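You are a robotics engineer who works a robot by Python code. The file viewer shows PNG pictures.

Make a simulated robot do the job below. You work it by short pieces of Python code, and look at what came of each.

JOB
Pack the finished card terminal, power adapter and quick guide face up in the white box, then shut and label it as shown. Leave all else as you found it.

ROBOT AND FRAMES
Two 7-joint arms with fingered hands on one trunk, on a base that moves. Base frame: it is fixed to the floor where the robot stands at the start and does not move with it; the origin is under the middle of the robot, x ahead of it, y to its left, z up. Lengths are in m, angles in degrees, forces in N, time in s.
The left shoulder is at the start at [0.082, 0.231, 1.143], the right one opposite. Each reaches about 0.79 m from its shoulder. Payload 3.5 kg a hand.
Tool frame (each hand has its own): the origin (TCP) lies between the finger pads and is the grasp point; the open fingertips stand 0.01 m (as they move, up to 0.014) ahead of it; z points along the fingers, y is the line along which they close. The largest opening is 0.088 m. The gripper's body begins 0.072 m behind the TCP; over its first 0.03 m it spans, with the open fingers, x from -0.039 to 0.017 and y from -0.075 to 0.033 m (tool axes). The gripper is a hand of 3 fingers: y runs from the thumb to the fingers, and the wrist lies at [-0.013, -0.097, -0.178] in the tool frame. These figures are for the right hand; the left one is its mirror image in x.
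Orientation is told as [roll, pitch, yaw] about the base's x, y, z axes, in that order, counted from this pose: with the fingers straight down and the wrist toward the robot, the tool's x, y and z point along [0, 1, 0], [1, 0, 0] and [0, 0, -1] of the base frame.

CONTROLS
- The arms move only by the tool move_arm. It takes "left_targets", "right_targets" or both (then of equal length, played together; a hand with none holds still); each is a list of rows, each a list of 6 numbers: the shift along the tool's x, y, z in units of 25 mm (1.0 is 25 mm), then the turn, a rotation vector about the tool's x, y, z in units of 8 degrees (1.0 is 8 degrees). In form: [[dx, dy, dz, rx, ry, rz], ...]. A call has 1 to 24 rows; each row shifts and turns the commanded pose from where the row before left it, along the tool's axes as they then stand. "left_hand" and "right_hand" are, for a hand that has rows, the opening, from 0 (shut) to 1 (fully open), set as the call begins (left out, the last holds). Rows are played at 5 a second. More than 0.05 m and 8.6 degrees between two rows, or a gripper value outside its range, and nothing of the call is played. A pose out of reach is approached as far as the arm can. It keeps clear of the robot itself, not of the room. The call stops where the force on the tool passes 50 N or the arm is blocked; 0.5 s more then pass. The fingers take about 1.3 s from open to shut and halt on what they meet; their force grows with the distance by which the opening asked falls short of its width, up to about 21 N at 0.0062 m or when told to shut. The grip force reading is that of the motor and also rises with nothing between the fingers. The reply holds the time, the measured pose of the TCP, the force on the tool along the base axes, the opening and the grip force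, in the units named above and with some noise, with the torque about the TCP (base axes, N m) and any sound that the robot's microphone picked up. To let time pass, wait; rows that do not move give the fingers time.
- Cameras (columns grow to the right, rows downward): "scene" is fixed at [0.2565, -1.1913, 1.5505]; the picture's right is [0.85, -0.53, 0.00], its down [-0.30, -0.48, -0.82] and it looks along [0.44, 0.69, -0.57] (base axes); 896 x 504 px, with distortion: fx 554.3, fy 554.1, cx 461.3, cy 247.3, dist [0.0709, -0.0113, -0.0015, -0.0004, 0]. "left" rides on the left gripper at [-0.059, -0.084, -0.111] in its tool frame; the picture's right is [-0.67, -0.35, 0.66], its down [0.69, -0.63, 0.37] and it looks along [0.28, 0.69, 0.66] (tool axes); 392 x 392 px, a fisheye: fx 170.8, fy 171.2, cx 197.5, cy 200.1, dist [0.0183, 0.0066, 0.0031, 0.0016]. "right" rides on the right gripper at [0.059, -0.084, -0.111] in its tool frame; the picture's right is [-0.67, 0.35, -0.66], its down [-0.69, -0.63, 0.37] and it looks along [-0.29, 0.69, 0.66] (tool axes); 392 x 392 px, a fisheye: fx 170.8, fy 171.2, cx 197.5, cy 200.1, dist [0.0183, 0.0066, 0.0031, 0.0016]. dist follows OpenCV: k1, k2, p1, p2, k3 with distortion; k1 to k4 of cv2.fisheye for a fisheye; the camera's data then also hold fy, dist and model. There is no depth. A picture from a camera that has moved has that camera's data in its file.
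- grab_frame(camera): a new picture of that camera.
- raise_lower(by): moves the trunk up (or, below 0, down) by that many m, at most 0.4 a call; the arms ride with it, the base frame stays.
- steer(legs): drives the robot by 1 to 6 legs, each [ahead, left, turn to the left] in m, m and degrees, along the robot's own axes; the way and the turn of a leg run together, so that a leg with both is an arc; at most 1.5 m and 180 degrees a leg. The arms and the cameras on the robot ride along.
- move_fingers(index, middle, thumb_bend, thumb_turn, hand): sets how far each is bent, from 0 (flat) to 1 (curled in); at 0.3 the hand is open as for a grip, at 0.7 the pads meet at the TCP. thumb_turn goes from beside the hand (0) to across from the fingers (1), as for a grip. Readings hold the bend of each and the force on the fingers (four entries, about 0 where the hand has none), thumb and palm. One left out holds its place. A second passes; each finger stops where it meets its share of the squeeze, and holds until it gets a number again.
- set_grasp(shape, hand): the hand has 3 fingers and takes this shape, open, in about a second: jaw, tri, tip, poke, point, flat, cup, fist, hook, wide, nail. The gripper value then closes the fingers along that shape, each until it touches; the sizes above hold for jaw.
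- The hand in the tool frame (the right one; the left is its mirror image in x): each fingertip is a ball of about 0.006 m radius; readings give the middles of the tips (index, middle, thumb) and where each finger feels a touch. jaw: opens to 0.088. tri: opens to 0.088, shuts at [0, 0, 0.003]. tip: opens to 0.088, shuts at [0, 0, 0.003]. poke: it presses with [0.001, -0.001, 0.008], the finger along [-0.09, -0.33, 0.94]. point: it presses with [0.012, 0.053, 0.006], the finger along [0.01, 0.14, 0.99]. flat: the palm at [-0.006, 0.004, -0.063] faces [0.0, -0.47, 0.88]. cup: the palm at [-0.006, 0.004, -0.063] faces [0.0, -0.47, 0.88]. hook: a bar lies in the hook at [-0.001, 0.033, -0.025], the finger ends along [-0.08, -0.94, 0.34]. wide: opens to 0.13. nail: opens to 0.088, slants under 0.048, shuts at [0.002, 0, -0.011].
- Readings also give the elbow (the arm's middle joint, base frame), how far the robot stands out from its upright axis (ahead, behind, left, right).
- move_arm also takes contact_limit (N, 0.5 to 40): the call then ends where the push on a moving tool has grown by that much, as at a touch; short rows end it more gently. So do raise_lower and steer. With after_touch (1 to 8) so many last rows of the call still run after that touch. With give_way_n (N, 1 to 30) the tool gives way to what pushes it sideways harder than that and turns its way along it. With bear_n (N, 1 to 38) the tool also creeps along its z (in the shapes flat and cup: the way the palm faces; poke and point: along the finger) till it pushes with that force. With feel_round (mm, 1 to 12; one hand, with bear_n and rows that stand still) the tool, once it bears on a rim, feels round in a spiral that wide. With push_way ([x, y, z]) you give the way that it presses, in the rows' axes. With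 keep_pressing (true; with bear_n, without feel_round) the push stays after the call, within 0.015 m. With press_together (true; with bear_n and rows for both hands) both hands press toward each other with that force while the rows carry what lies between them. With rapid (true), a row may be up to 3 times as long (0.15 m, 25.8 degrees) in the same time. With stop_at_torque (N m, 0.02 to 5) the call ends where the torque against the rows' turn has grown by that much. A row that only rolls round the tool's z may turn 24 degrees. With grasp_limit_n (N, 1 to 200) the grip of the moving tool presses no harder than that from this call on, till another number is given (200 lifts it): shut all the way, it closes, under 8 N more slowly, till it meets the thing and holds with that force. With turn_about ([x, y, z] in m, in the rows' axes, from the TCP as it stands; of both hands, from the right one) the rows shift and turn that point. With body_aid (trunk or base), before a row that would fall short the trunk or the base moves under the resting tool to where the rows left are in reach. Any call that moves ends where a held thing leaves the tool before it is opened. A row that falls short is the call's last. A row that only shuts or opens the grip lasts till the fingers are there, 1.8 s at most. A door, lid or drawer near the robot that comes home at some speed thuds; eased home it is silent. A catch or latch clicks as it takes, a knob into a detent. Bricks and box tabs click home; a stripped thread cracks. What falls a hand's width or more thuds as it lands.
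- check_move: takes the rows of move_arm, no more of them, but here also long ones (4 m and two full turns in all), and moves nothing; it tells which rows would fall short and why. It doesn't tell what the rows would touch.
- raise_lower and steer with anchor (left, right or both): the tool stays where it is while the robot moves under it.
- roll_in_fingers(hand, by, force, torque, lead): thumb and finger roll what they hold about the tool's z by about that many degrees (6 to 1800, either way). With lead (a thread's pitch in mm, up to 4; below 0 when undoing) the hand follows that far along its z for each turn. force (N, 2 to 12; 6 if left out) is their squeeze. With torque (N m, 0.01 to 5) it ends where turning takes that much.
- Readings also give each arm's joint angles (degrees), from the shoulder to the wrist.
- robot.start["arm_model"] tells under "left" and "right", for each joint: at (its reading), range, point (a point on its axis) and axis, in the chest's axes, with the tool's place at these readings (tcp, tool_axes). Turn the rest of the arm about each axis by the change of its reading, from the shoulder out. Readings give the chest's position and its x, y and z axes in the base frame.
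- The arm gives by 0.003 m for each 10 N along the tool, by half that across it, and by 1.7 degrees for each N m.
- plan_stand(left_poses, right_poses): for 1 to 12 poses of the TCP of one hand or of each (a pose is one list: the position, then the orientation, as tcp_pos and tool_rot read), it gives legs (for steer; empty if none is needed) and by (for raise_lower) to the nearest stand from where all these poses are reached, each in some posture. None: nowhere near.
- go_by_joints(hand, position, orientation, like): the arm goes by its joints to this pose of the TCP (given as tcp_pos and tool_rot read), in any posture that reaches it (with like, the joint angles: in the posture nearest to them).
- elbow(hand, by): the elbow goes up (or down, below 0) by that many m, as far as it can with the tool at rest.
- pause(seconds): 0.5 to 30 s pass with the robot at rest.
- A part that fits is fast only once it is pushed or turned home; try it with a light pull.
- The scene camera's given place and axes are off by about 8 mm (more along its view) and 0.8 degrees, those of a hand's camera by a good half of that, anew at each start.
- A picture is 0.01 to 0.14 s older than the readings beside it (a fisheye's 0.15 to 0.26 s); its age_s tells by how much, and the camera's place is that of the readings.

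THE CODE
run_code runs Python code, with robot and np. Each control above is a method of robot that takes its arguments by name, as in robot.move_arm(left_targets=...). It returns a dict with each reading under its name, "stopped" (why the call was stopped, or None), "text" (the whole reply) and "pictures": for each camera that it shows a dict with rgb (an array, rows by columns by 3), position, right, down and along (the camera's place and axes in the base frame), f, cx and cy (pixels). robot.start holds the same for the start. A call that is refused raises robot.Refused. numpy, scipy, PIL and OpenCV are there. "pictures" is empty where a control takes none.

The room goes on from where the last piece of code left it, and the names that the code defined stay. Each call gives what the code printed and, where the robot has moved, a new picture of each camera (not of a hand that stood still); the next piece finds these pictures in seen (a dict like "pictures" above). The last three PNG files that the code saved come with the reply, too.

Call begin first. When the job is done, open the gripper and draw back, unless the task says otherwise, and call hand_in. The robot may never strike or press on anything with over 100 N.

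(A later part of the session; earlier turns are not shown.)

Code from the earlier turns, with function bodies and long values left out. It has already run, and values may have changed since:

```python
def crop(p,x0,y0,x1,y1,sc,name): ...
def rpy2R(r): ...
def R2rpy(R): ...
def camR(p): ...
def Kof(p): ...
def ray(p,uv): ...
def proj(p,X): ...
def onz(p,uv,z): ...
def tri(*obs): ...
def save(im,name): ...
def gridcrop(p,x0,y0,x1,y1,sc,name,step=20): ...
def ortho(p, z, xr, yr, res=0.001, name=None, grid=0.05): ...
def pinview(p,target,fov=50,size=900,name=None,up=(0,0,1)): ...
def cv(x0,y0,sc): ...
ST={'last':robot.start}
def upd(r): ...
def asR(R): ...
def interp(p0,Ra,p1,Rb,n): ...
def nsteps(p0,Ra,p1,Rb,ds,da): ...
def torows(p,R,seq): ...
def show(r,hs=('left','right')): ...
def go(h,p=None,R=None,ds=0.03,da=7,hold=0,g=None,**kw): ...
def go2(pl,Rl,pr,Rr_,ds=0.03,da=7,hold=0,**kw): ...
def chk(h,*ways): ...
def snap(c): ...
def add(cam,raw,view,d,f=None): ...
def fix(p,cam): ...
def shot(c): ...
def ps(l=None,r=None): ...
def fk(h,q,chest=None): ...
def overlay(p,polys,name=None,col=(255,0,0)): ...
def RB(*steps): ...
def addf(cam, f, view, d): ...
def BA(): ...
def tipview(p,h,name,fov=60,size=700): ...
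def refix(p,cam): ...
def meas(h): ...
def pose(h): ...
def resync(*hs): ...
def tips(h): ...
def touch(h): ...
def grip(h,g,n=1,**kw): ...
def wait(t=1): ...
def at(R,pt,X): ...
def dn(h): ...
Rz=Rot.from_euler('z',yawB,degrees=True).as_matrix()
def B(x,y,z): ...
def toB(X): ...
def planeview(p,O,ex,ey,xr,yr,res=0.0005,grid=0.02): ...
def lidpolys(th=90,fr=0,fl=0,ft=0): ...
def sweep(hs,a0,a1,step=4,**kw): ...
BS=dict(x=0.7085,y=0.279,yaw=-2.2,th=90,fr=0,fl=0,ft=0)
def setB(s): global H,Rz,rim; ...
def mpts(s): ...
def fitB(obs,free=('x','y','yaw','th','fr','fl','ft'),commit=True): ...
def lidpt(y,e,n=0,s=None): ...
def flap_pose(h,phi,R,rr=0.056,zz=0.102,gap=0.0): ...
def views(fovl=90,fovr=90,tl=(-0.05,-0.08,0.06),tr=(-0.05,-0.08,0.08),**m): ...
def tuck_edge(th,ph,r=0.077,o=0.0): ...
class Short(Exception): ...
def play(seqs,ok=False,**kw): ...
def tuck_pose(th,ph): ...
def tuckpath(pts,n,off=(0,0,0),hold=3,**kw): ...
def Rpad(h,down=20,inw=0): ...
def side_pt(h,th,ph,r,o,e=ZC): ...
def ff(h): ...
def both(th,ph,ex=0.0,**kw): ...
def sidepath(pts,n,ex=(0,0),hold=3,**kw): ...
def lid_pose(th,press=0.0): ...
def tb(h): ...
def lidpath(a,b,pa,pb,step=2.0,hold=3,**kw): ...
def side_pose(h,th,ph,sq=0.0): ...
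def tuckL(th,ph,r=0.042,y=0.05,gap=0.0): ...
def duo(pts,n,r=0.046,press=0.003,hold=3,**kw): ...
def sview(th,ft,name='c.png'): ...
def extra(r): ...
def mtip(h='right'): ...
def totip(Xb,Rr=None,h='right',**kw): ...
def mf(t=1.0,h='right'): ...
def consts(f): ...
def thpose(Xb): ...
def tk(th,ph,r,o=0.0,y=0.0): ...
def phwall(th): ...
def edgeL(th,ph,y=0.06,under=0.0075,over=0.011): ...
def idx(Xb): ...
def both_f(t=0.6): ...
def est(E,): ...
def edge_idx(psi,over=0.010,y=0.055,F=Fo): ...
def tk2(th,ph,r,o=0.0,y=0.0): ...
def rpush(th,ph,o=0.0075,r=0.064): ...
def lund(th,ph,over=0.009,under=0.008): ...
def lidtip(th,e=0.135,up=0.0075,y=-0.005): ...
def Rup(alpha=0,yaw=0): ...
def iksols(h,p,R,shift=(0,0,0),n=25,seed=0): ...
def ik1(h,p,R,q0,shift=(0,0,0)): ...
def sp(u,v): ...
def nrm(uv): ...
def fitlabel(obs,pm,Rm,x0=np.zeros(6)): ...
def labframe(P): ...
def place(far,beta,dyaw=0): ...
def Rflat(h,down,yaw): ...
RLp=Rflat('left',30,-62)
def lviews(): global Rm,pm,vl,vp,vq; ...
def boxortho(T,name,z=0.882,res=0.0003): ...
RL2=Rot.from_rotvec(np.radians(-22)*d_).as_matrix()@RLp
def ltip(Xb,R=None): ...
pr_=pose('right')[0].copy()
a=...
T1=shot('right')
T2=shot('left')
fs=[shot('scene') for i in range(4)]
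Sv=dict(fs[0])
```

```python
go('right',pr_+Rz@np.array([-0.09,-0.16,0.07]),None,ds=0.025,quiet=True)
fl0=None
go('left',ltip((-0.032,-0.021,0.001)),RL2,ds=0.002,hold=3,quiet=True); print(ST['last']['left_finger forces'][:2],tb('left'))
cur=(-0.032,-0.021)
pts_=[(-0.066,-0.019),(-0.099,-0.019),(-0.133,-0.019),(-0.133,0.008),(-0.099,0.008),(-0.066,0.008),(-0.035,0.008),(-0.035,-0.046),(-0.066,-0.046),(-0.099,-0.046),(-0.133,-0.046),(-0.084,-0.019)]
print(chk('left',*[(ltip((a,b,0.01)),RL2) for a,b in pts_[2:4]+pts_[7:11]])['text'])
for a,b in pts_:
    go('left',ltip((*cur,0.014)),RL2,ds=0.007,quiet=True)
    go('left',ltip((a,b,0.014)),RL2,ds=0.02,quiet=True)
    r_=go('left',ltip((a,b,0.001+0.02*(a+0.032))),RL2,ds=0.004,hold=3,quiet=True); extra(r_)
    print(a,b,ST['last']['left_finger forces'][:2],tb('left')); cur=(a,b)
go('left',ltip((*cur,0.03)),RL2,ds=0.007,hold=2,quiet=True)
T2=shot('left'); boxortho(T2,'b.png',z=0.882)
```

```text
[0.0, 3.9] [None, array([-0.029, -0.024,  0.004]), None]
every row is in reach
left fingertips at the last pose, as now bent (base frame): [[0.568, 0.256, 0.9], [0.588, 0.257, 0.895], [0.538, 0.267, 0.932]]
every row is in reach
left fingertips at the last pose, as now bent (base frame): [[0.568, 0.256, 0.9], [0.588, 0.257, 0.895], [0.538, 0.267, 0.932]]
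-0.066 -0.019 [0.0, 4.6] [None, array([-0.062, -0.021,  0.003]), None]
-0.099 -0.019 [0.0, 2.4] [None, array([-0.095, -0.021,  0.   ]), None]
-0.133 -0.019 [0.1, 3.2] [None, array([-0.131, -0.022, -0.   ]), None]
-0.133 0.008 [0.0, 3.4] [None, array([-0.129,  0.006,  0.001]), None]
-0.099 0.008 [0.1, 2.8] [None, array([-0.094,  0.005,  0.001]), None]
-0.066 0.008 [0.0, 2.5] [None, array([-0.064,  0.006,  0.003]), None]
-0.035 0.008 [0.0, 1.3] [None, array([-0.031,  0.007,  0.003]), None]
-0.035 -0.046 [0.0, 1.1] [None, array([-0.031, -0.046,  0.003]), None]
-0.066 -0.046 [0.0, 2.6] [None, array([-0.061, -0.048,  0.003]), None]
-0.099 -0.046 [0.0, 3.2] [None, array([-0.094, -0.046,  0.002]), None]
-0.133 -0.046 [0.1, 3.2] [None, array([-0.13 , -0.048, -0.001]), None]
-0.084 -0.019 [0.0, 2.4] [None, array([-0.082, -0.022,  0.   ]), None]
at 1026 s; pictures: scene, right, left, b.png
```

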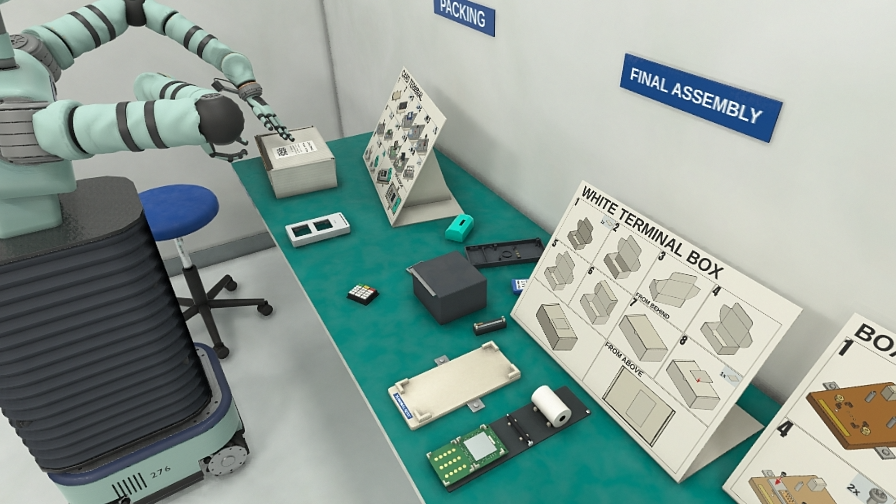

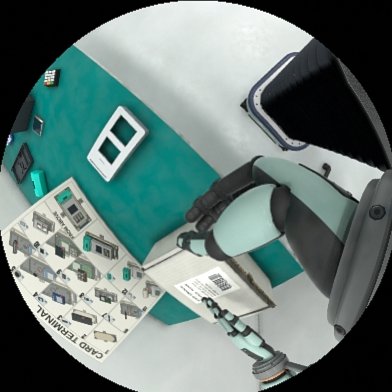

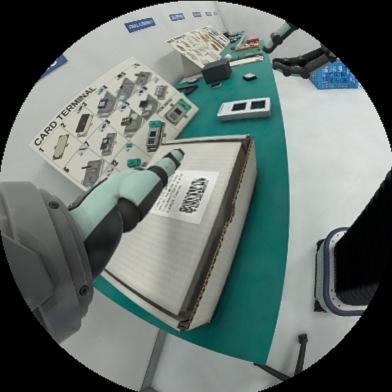

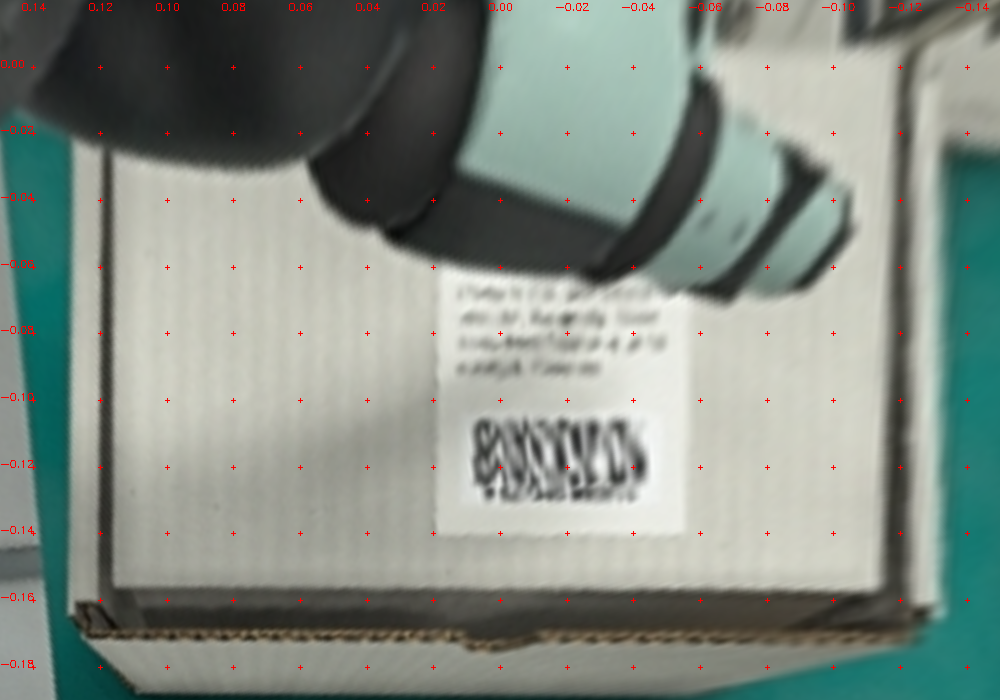

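```python
go('left',ltip((-0.045,-0.019,0.016)),RL2,ds=0.015,hold=1,quiet=True)
fl0=mf(1,'left'); fr0=np.array(ST['last']['right_mean force'])
for z in [0.002,-0.002,-0.005,-0.008]:
    r_=go('left',ltip((-0.045,-0.019,z)),RL2,ds=0.003,quiet=True); extra(r_)
    a=both_f(); print(z,a[0],ST['last']['left_finger forces'][:2],tb('left'))
    if a[0][2]>7.5: break
grip('right',0.0,2,grasp_limit_n=10)
Rw_=Rup(12,BS['yaw'])
t_=chk('right',(B(-0.22,-0.09,0.03),Rw_),(B(-0.195,-0.045,-0.014),Rw_),(B(-0.168,-0.045,-0.014),Rw_))['text']
if 'every row is in reach' in t_:
    go('right',B(-0.22,-0.09,0.03),Rw_,ds=0.02,quiet=True)
    go('right',B(-0.195,-0.045,-0.014),Rw_,ds=0.012,hold=3,quiet=True)
    print([toB(t).round(4) for t in tips('right')], both_f())
    pinview(shot('scene'),B(-0.14,-0.05,-0.03),fov=10,size=900,name='c.png')
    pinview(shot('right'),B(-0.16,-0.05,-0.01),fov=80,size=900,name='a.png')
```

```text
0.002 [-1.32  0.51  2.85] [0.0, 1.2] [None, array([-0.043, -0.02 ,  0.001]), None]
-0.002 [-0.52  2.47  5.87] [0.0, 7.0] [None, array([-0.036, -0.022,  0.004]), None]
-0.005 [1.17 0.97 9.84] [0.0, 10.2] [None, array([-0.036, -0.023,  0.003]), None]
every row is in reach
right fingertips at the last pose, as now bent (base frame): [[0.555, 0.26, 0.864], [0.555, 0.273, 0.865], [0.555, 0.265, 0.87]]
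[array([-0.192 , -0.0508, -0.0186]), array([-0.191 , -0.0351, -0.017 ]), array([-0.1925, -0.044 , -0.0132])] (array([ 3.4 , -1.04, 12.22]), array([-0.09, -0.  ,  0.01]))
at 1040 s; pictures: scene, right, left, c.png, a.png
```

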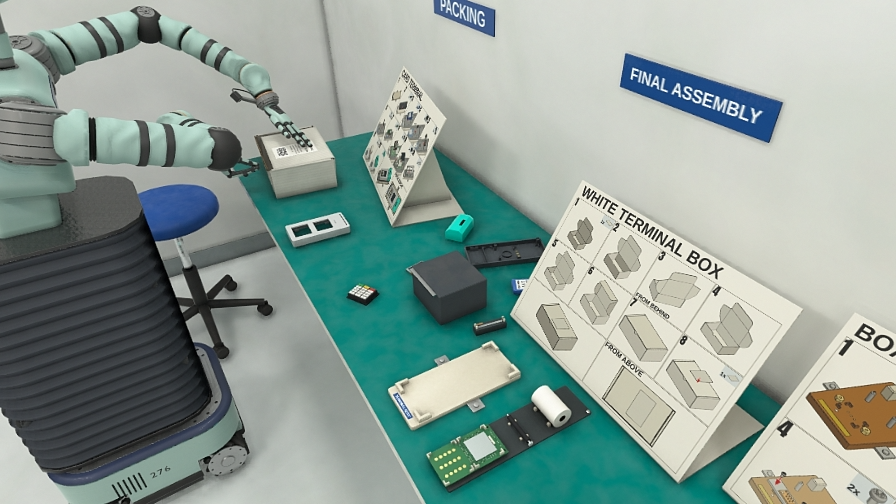

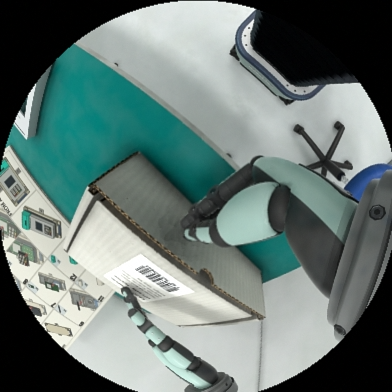

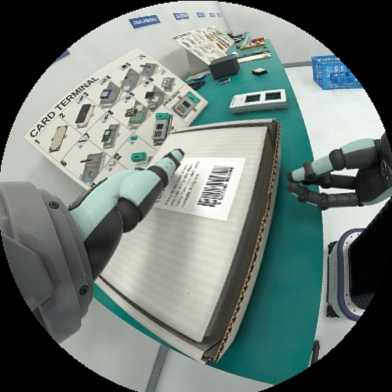

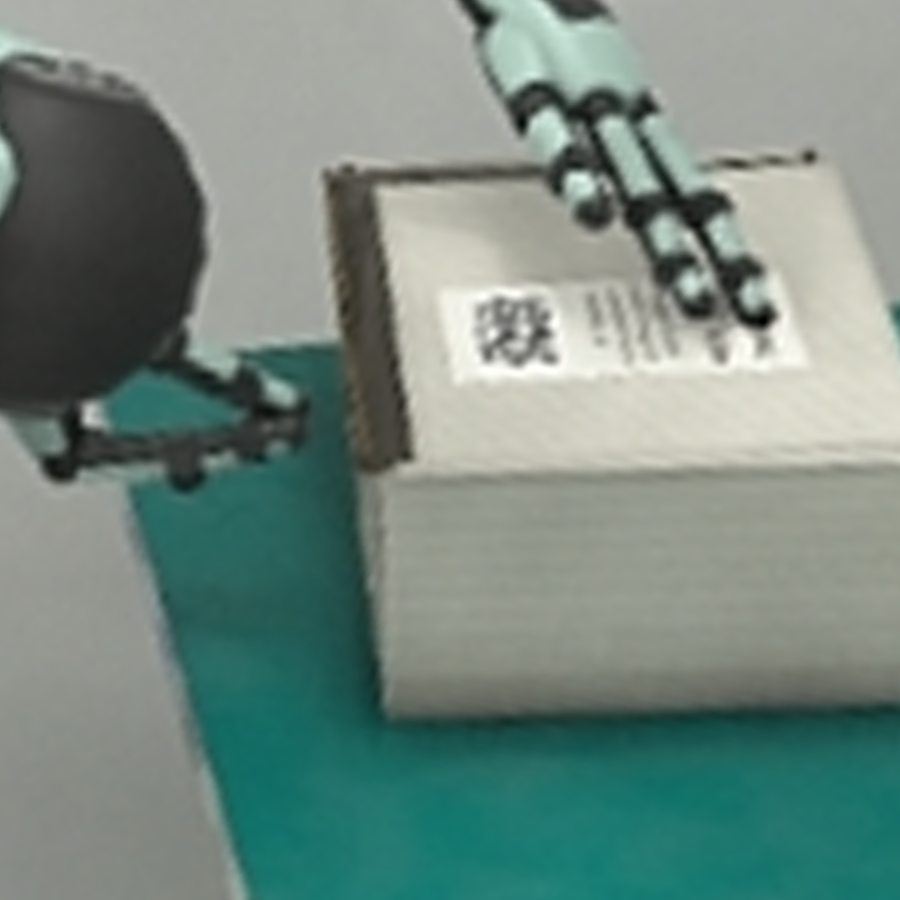

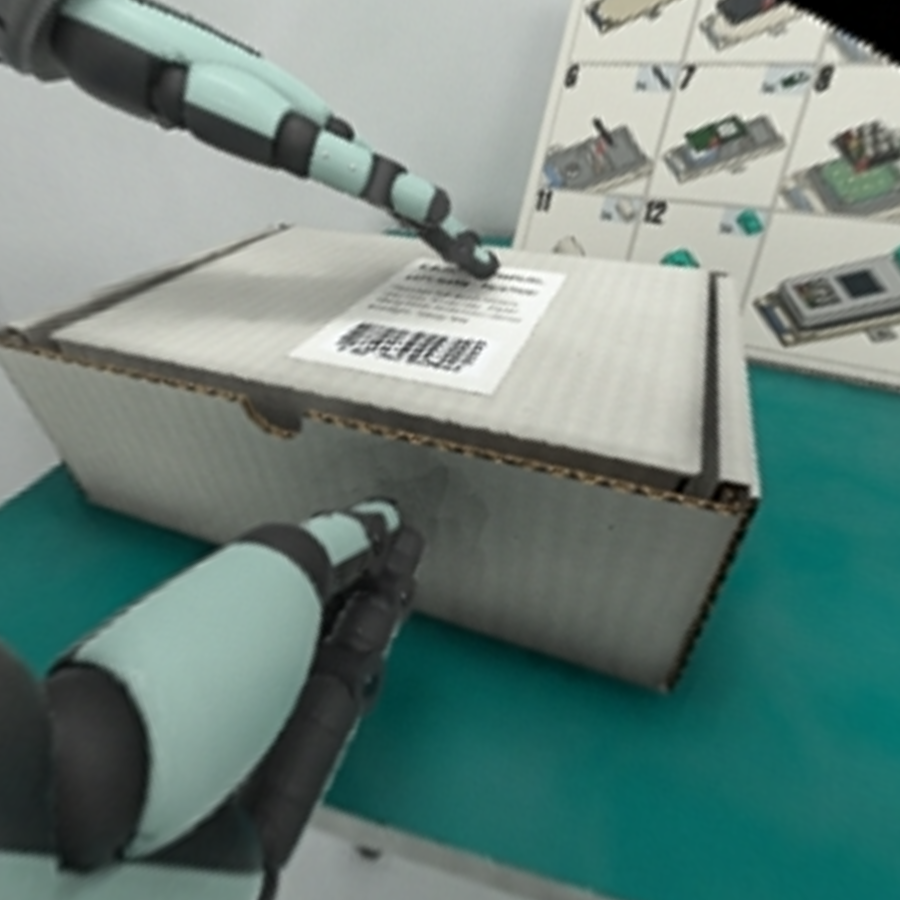

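```python
for x in [-0.184,-0.181,-0.179,-0.177,-0.175,-0.173,-0.171,-0.169,-0.167,-0.165]:
    r_=go('right',B(x,-0.045,-0.012),Rw_,ds=0.003,quiet=True); extra(r_)
    a=both_f(); print(x,toB(tips('right')[1]),*a,tb('right'))
    if a[1][0]<-8.5: break
pinview(shot('scene'),B(-0.14,-0.05,-0.03),fov=10,size=900,name='c.png')
boxortho(shot('left'),'b.png',z=0.882);
```

```text
-0.184 [-0.1782 -0.0354 -0.0142] [ 3.53 -1.66 12.56] [-1.67  0.03 -0.15] []
-0.181 [-0.1788 -0.0347 -0.0129] [ 2.57 -0.09 11.98] [-4.57 -1.19  1.34] [None, None, array([-0.177, -0.045, -0.01 ])]
-0.179 [-0.1762 -0.0358 -0.0149] [ 3.34 -1.48 11.72] [-5.66 -1.17  0.82] []
-0.177 [-0.1733 -0.0361 -0.0154] [ 3.01  0.1  12.34] [-4.6  -1.    0.94] [None, None, array([-0.169, -0.047, -0.011])]
-0.175 [-0.1727 -0.0346 -0.0145] [ 3.61 -0.85 12.13] [-6.45 -1.37  1.2 ] [None, None, array([-0.169, -0.044, -0.011])]
-0.173 [-0.1714 -0.0367 -0.0143] [ 3.33 -0.74 11.68] [-11.2   -1.8    2.21] [None, None, array([-0.168, -0.046, -0.011])]
at 1050 s; pictures: scene, right, c.png, b.png
```

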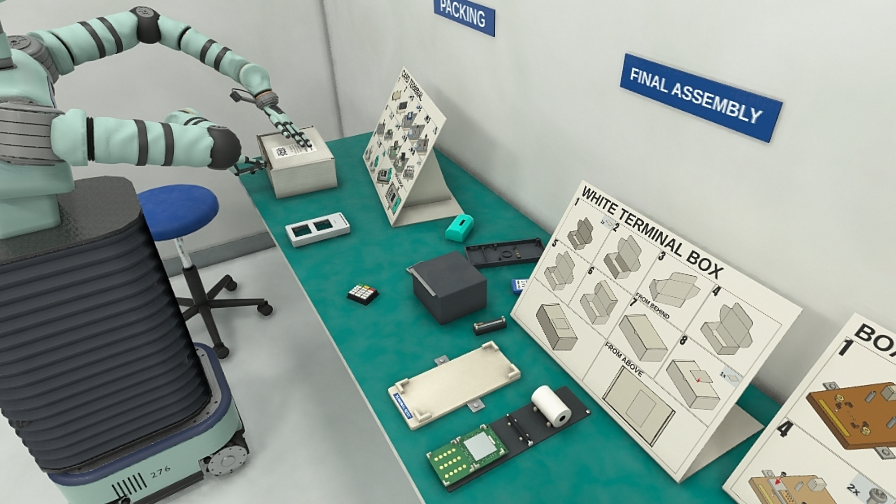

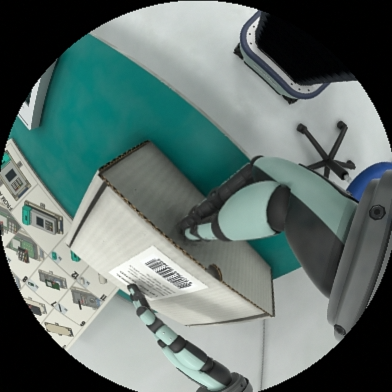

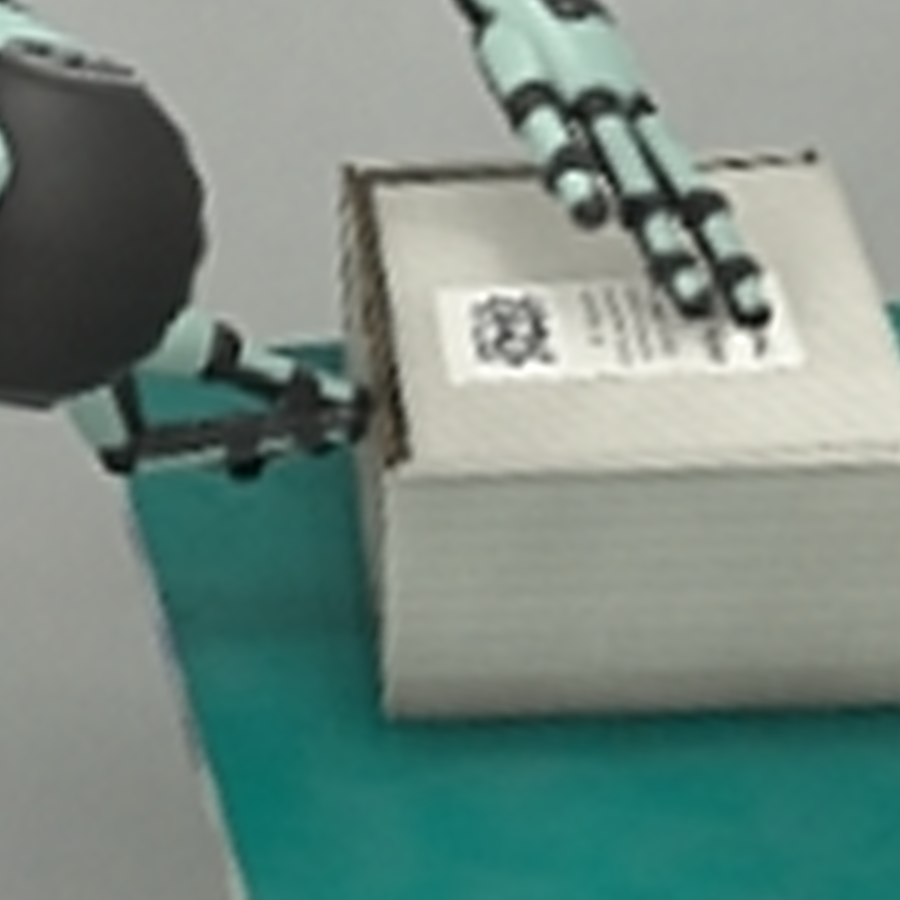

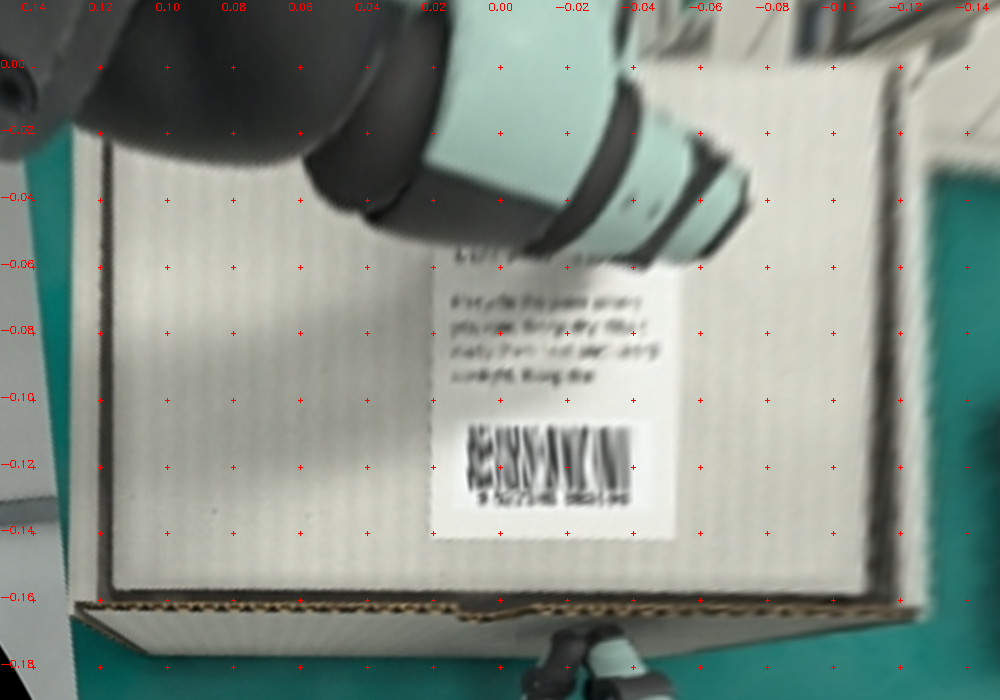

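```python
go('right',B(-0.19,-0.045,-0.012),Rw_,ds=0.004,quiet=True)
go('right',B(-0.225,-0.10,0.03),Rw_,ds=0.015,quiet=True)
go('right',B(-0.20,-0.19,0.10),Rw_,ds=0.02,quiet=True)
go('left',ltip((-0.045,-0.019,0.012)),RL2,ds=0.003,quiet=True)
go('left',ltip((-0.02,-0.05,0.06)),RL2,ds=0.015,hold=3,quiet=True)
mf(3)
fs=[shot('scene') for i in range(4)]
Sv=dict(fs[0]); Sv['rgb']=np.mean([f_['rgb'].astype(float) for f_ in fs],0).round().astype(np.uint8)
pinview(Sv,B(-0.08,-0.03,-0.02),fov=10,size=900,name='c.png')
boxortho(shot('left'),'b.png',z=0.882); pinview(shot('right'),B(-0.08,-0.05,-0.01),fov=70,size=900,name='a.png');
```

```text
at 1063 s; pictures: scene, right, left, c.png, b.png, a.png
```

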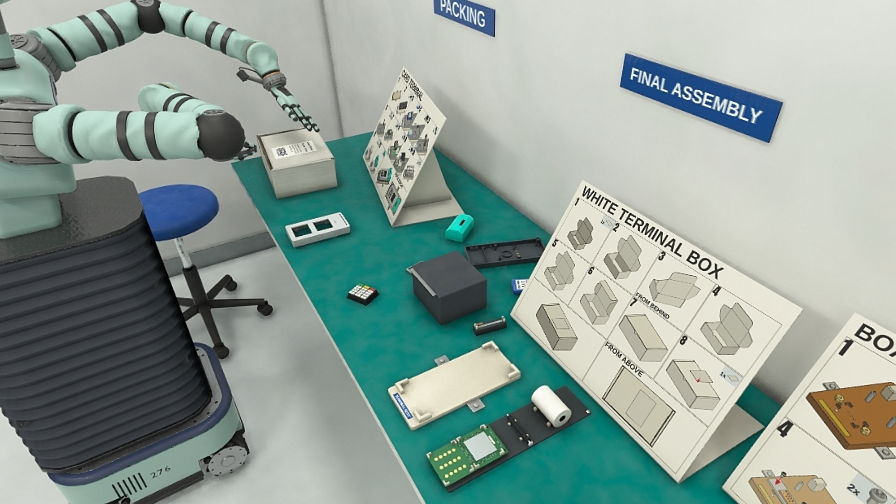

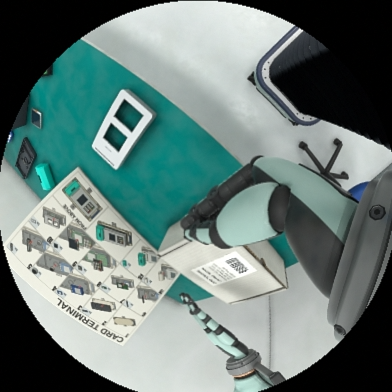

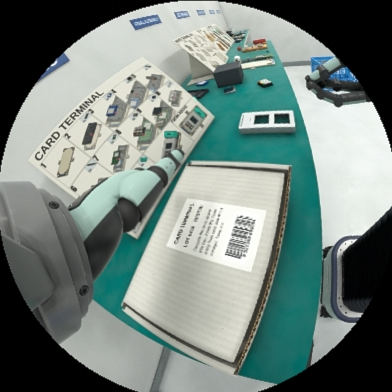

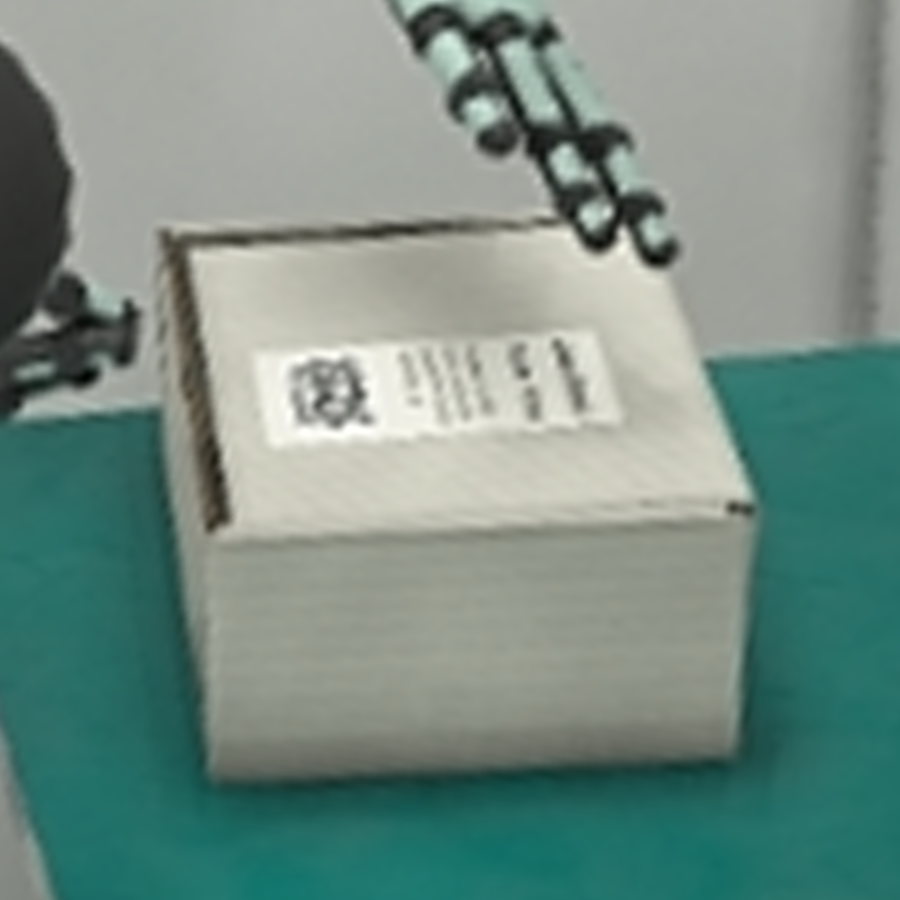

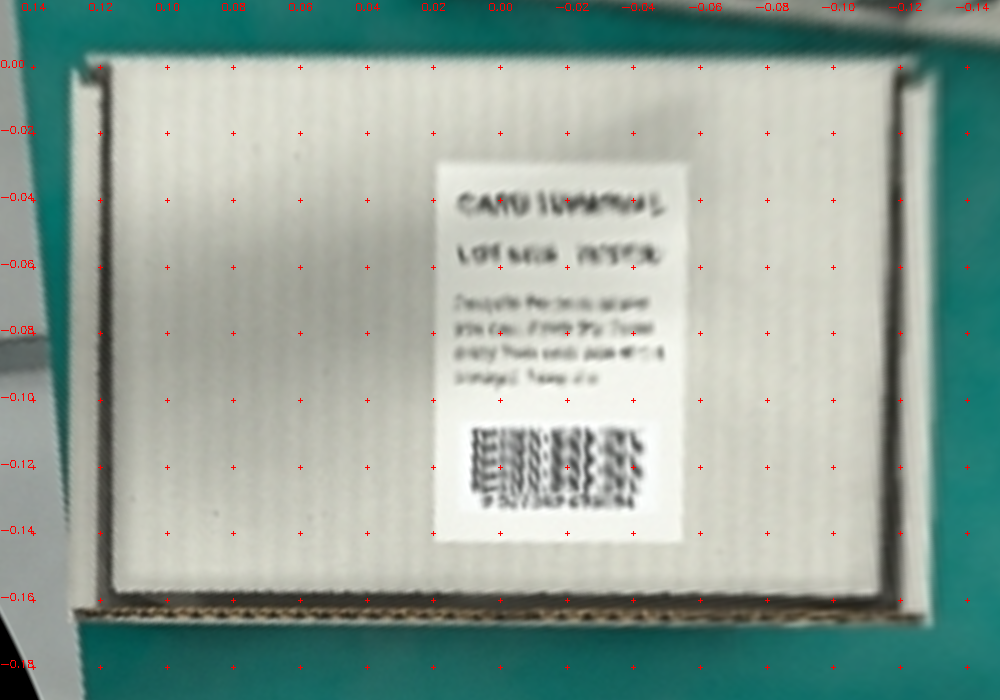

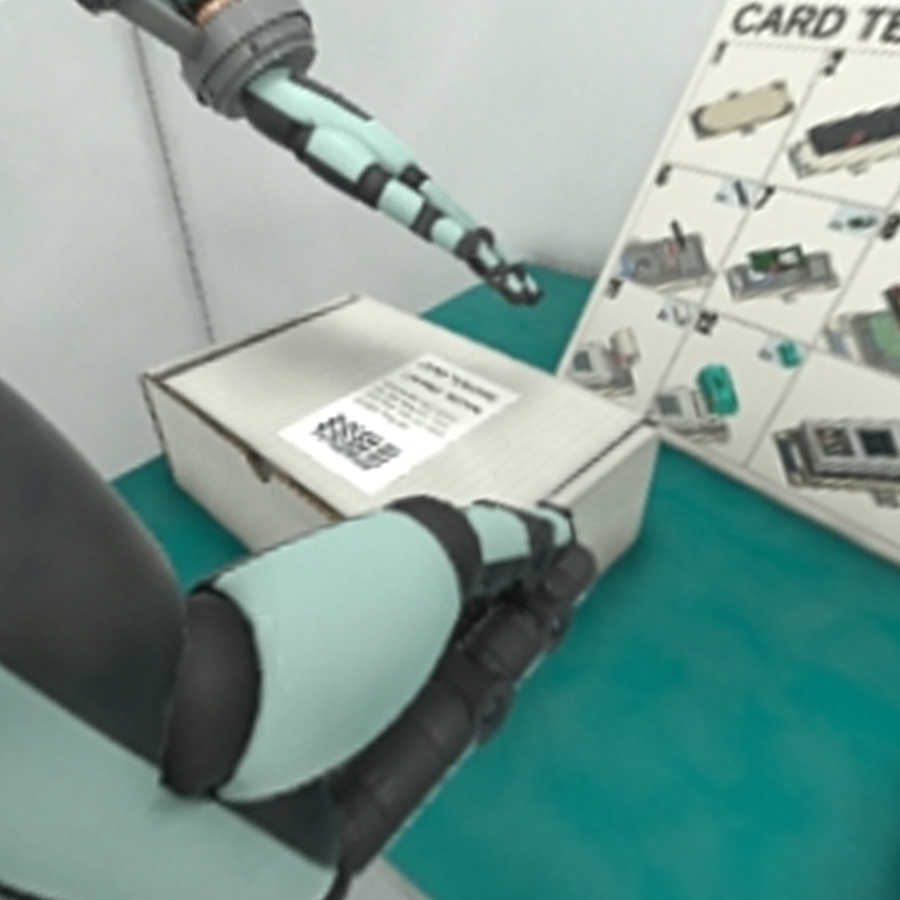

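```python
lookL=(ltip((-0.02,-0.05,0.06)),RL2)
A0=boxortho(shot('left'),'a.png',z=0.882)
go('left',ltip((-0.075,-0.02,0.03),RLp),RLp,ds=0.015,quiet=True)
go('left',ltip((-0.09,-0.02,0.014),RLp),RLp,ds=0.01,hold=2,quiet=True)
fl0=mf(1,'left')
for z in np.arange(0.009,-0.004,-0.001):
    go('left',ltip((-0.09,-0.02,z),RLp),RLp,quiet=True)
    a=both_f(0.5)[0]
    if a[2]>1.6: break
print(z,a,tb('left'))
for dx in [0.004,0.008,0.012]:
    go('left',ltip((-0.09+dx,-0.02,z),RLp),RLp,ds=0.002,quiet=True)
    a=both_f(0.5)[0]; print(dx,a,tb('left'))
    if a[0]<-2.6: break
go('left',pose('left')[0]+[0,0,0.015],RLp,ds=0.004,quiet=True)
go('left',*lookL,ds=0.015,hold=4,quiet=True)
A1=boxortho(shot('left'),'b.png',z=0.882)
```

```text
0.001000000000000006 [-0.47 -0.92  2.19] [None, array([-0.089, -0.022,  0.   ]), None]
0.004 [-1.81 -0.93  5.03] [None, array([-0.087, -0.023,  0.001]), None]
0.008 [-1.9  -0.2   3.92] [None, array([-0.083, -0.022,  0.003]), None]
0.012 [-1.75 -0.57  5.26] [array([-0.097, -0.024,  0.001]), array([-0.076, -0.022,  0.001]), None]
at 1088 s; pictures: scene, a.png, b.png
```

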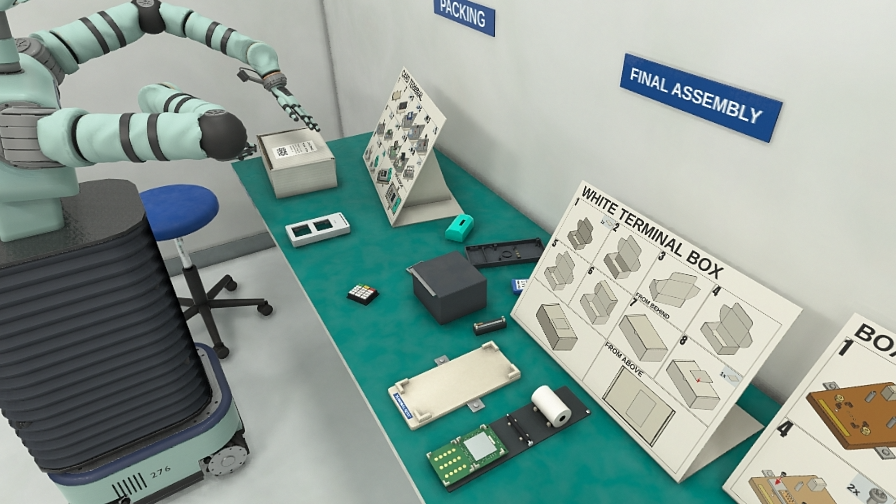

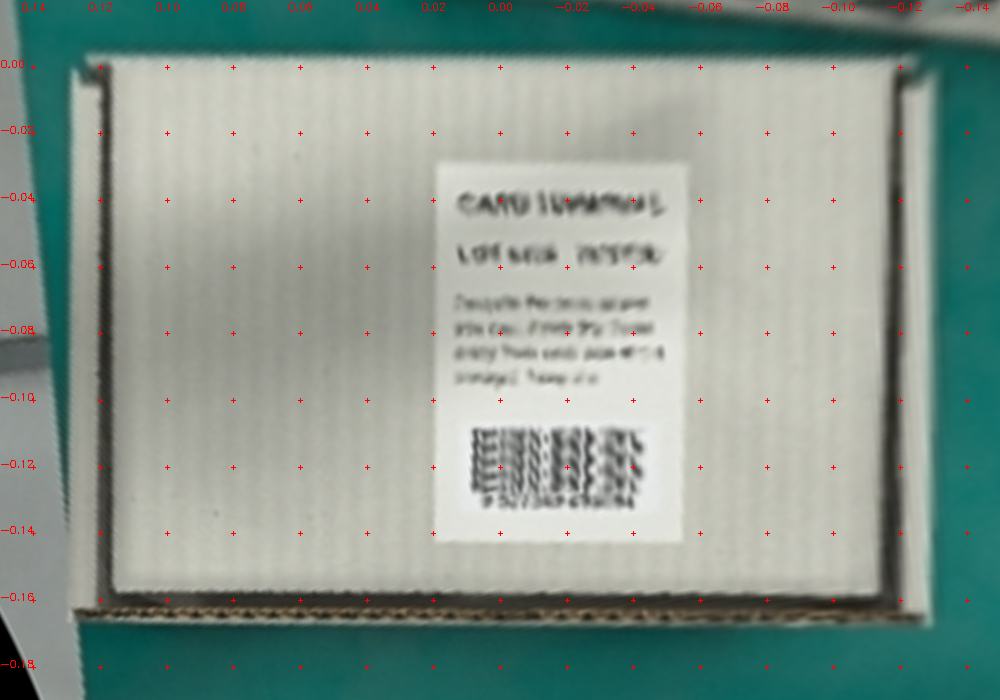

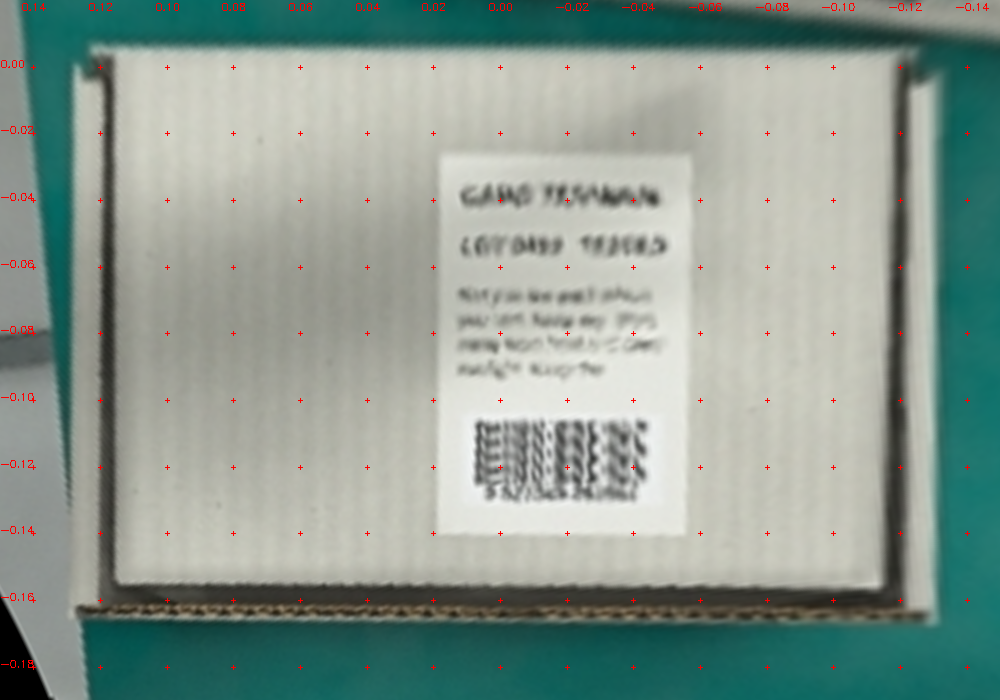

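```python
go('left',ltip((-0.04,0.005,0.03),RLp),RLp,ds=0.015,quiet=True)
for y in [0.006,-0.018,-0.042]:
    go('left',ltip((-0.038,y,0.014),RLp),RLp,ds=0.02,quiet=True)
    z=0.002; out=[]
    go('left',ltip((-0.038,y,z),RLp),RLp,ds=0.004,quiet=True)
    for k in range(5):
        a=both_f(0.5)[0]
        if a[2]>6.5: break
        z-=0.0012; go('left',ltip((-0.038,y,z),RLp),RLp,quiet=True)
    for x in np.linspace(-0.038,-0.128,7)[1:]:
        z+=np.clip((a[2]-8.5)*0.0003,-0.001,0.0015)-0.0003
        r_=go('left',ltip((x,y,z),RLp),RLp,ds=0.004,quiet=True); extra(r_)
        a=both_f(0.5)[0]; out.append((round(x,3),a[0],a[2]))
        if a[2]>16 or abs(a[0])>7: break
    print(y,round(z,4),[tuple(float(v) for v in o) for o in out],tb('left'))
    go('left',pose('left')[0]+[0,0,0.02],RLp,ds=0.005,quiet=True)
go('left',*lookL,ds=0.015,hold=4,quiet=True)
A1=boxortho(shot('left'),'b.png',z=0.882)
pinview(shot('scene'),B(-0.08,-0.03,-0.02),fov=10,size=900,name='c.png');
```

```text
0.006 0.0011 [(-0.053, 3.73, 9.19), (-0.068, 4.94, 10.54), (-0.083, 6.12, 12.72), (-0.098, 6.06, 13.45), (-0.113, 6.07, 13.52), (-0.128, 4.44, 11.71)] [None, array([-0.129,  0.005,  0.   ]), None]
-0.018 -0.0014 [(-0.053, 3.4, 7.69), (-0.068, 4.01, 7.81), (-0.083, 4.17, 9.2), (-0.098, 4.32, 9.09), (-0.113, 3.69, 8.7), (-0.128, 4.96, 10.46)] [None, array([-0.125, -0.02 ,  0.001]), None]
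-0.042 -0.0018 [(-0.053, 2.05, 4.61), (-0.068, 2.75, 5.96), (-0.083, 3.61, 8.72), (-0.098, 4.07, 8.37), (-0.113, 3.47, 9.54), (-0.128, 5.07, 10.16)] [None, array([-0.125, -0.044,  0.001]), None]
at 1145 s; pictures: scene, left, b.png, c.png
```

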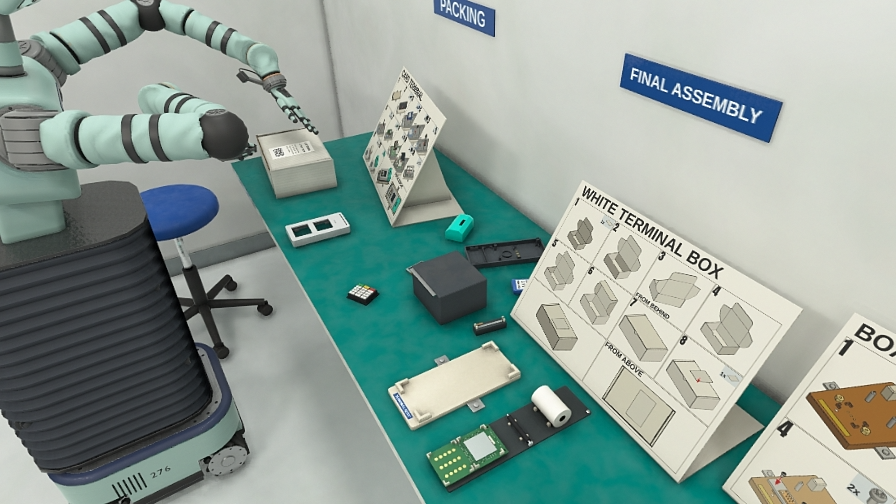

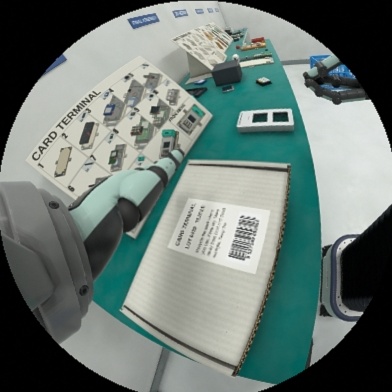

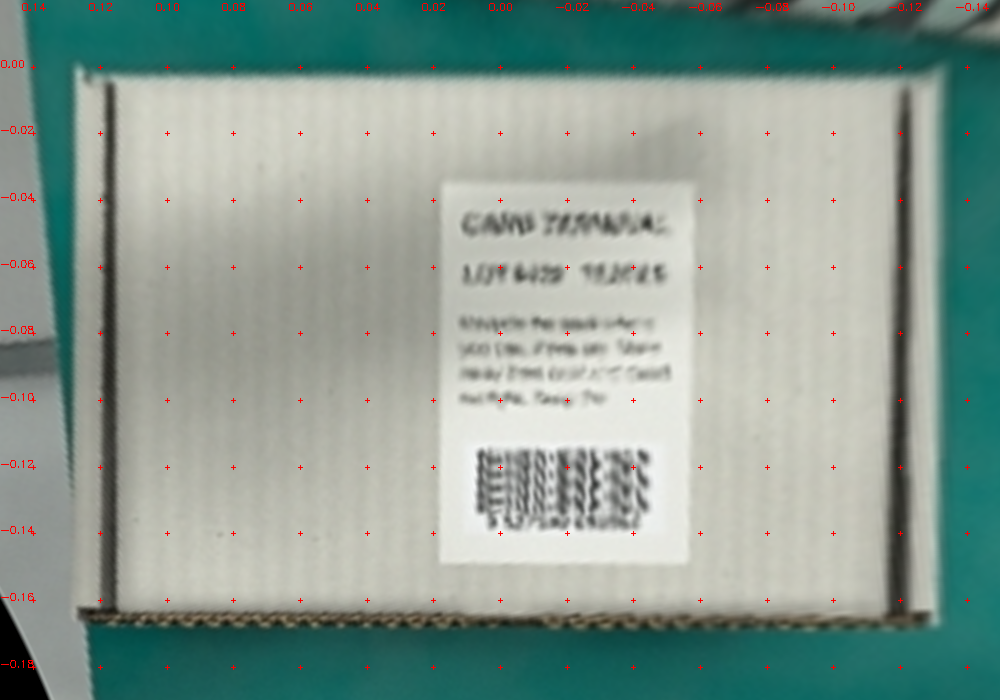

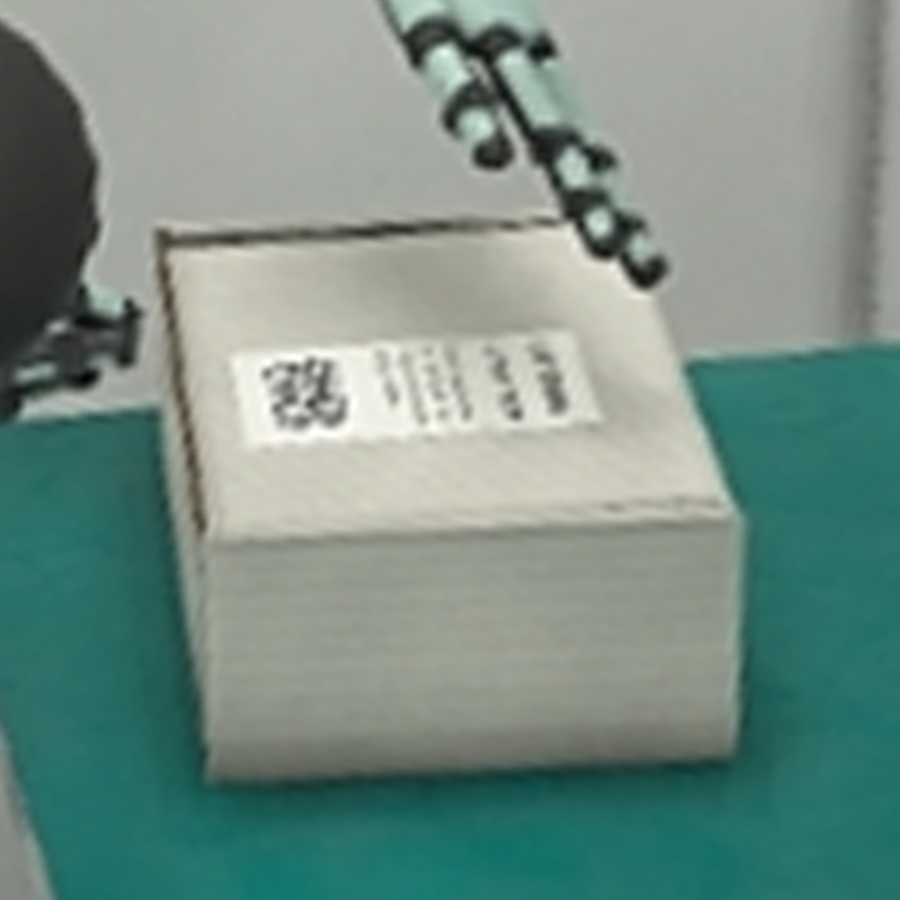

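```python
go('left',ltip((-0.10,-0.02,0.03),RLp),RLp,ds=0.015,quiet=True)
go('left',ltip((-0.11,-0.02,0.012),RLp),RLp,ds=0.01,hold=2,quiet=True)
fl0=mf(1,'left')
for z in np.arange(0.006,-0.005,-0.001):
    go('left',ltip((-0.11,-0.02,z),RLp),RLp,quiet=True)
    a=both_f(0.5)[0]
    if a[2]>1.8: break
for dx in [0.004,0.008,0.012]:
    go('left',ltip((-0.11+dx,-0.02,z),RLp),RLp,ds=0.002,quiet=True)
    a=both_f(0.5)[0]; print(dx,a,tb('left'))
    if a[0]<-2.2: break
go('left',pose('left')[0]+[0,0,0.015],RLp,ds=0.004,quiet=True)
go('left',*lookL,ds=0.015,hold=4,quiet=True)
A1=boxortho(shot('left'),'b.png',z=0.882)
pinview(shot('scene'),B(-0.08,-0.03,-0.02),fov=10,size=900,name='c.png');
```

```text
0.004 [-1.42  0.06  2.81] [None, array([-0.106, -0.024,  0.   ]), None]
0.008 [-1.99  0.75  3.88] [None, array([-0.101, -0.023,  0.002]), None]
0.012 [-1.55 -0.28  2.85] [None, array([-0.096, -0.024,  0.001]), None]
at 1166 s; pictures: scene, left, b.png, c.png
```

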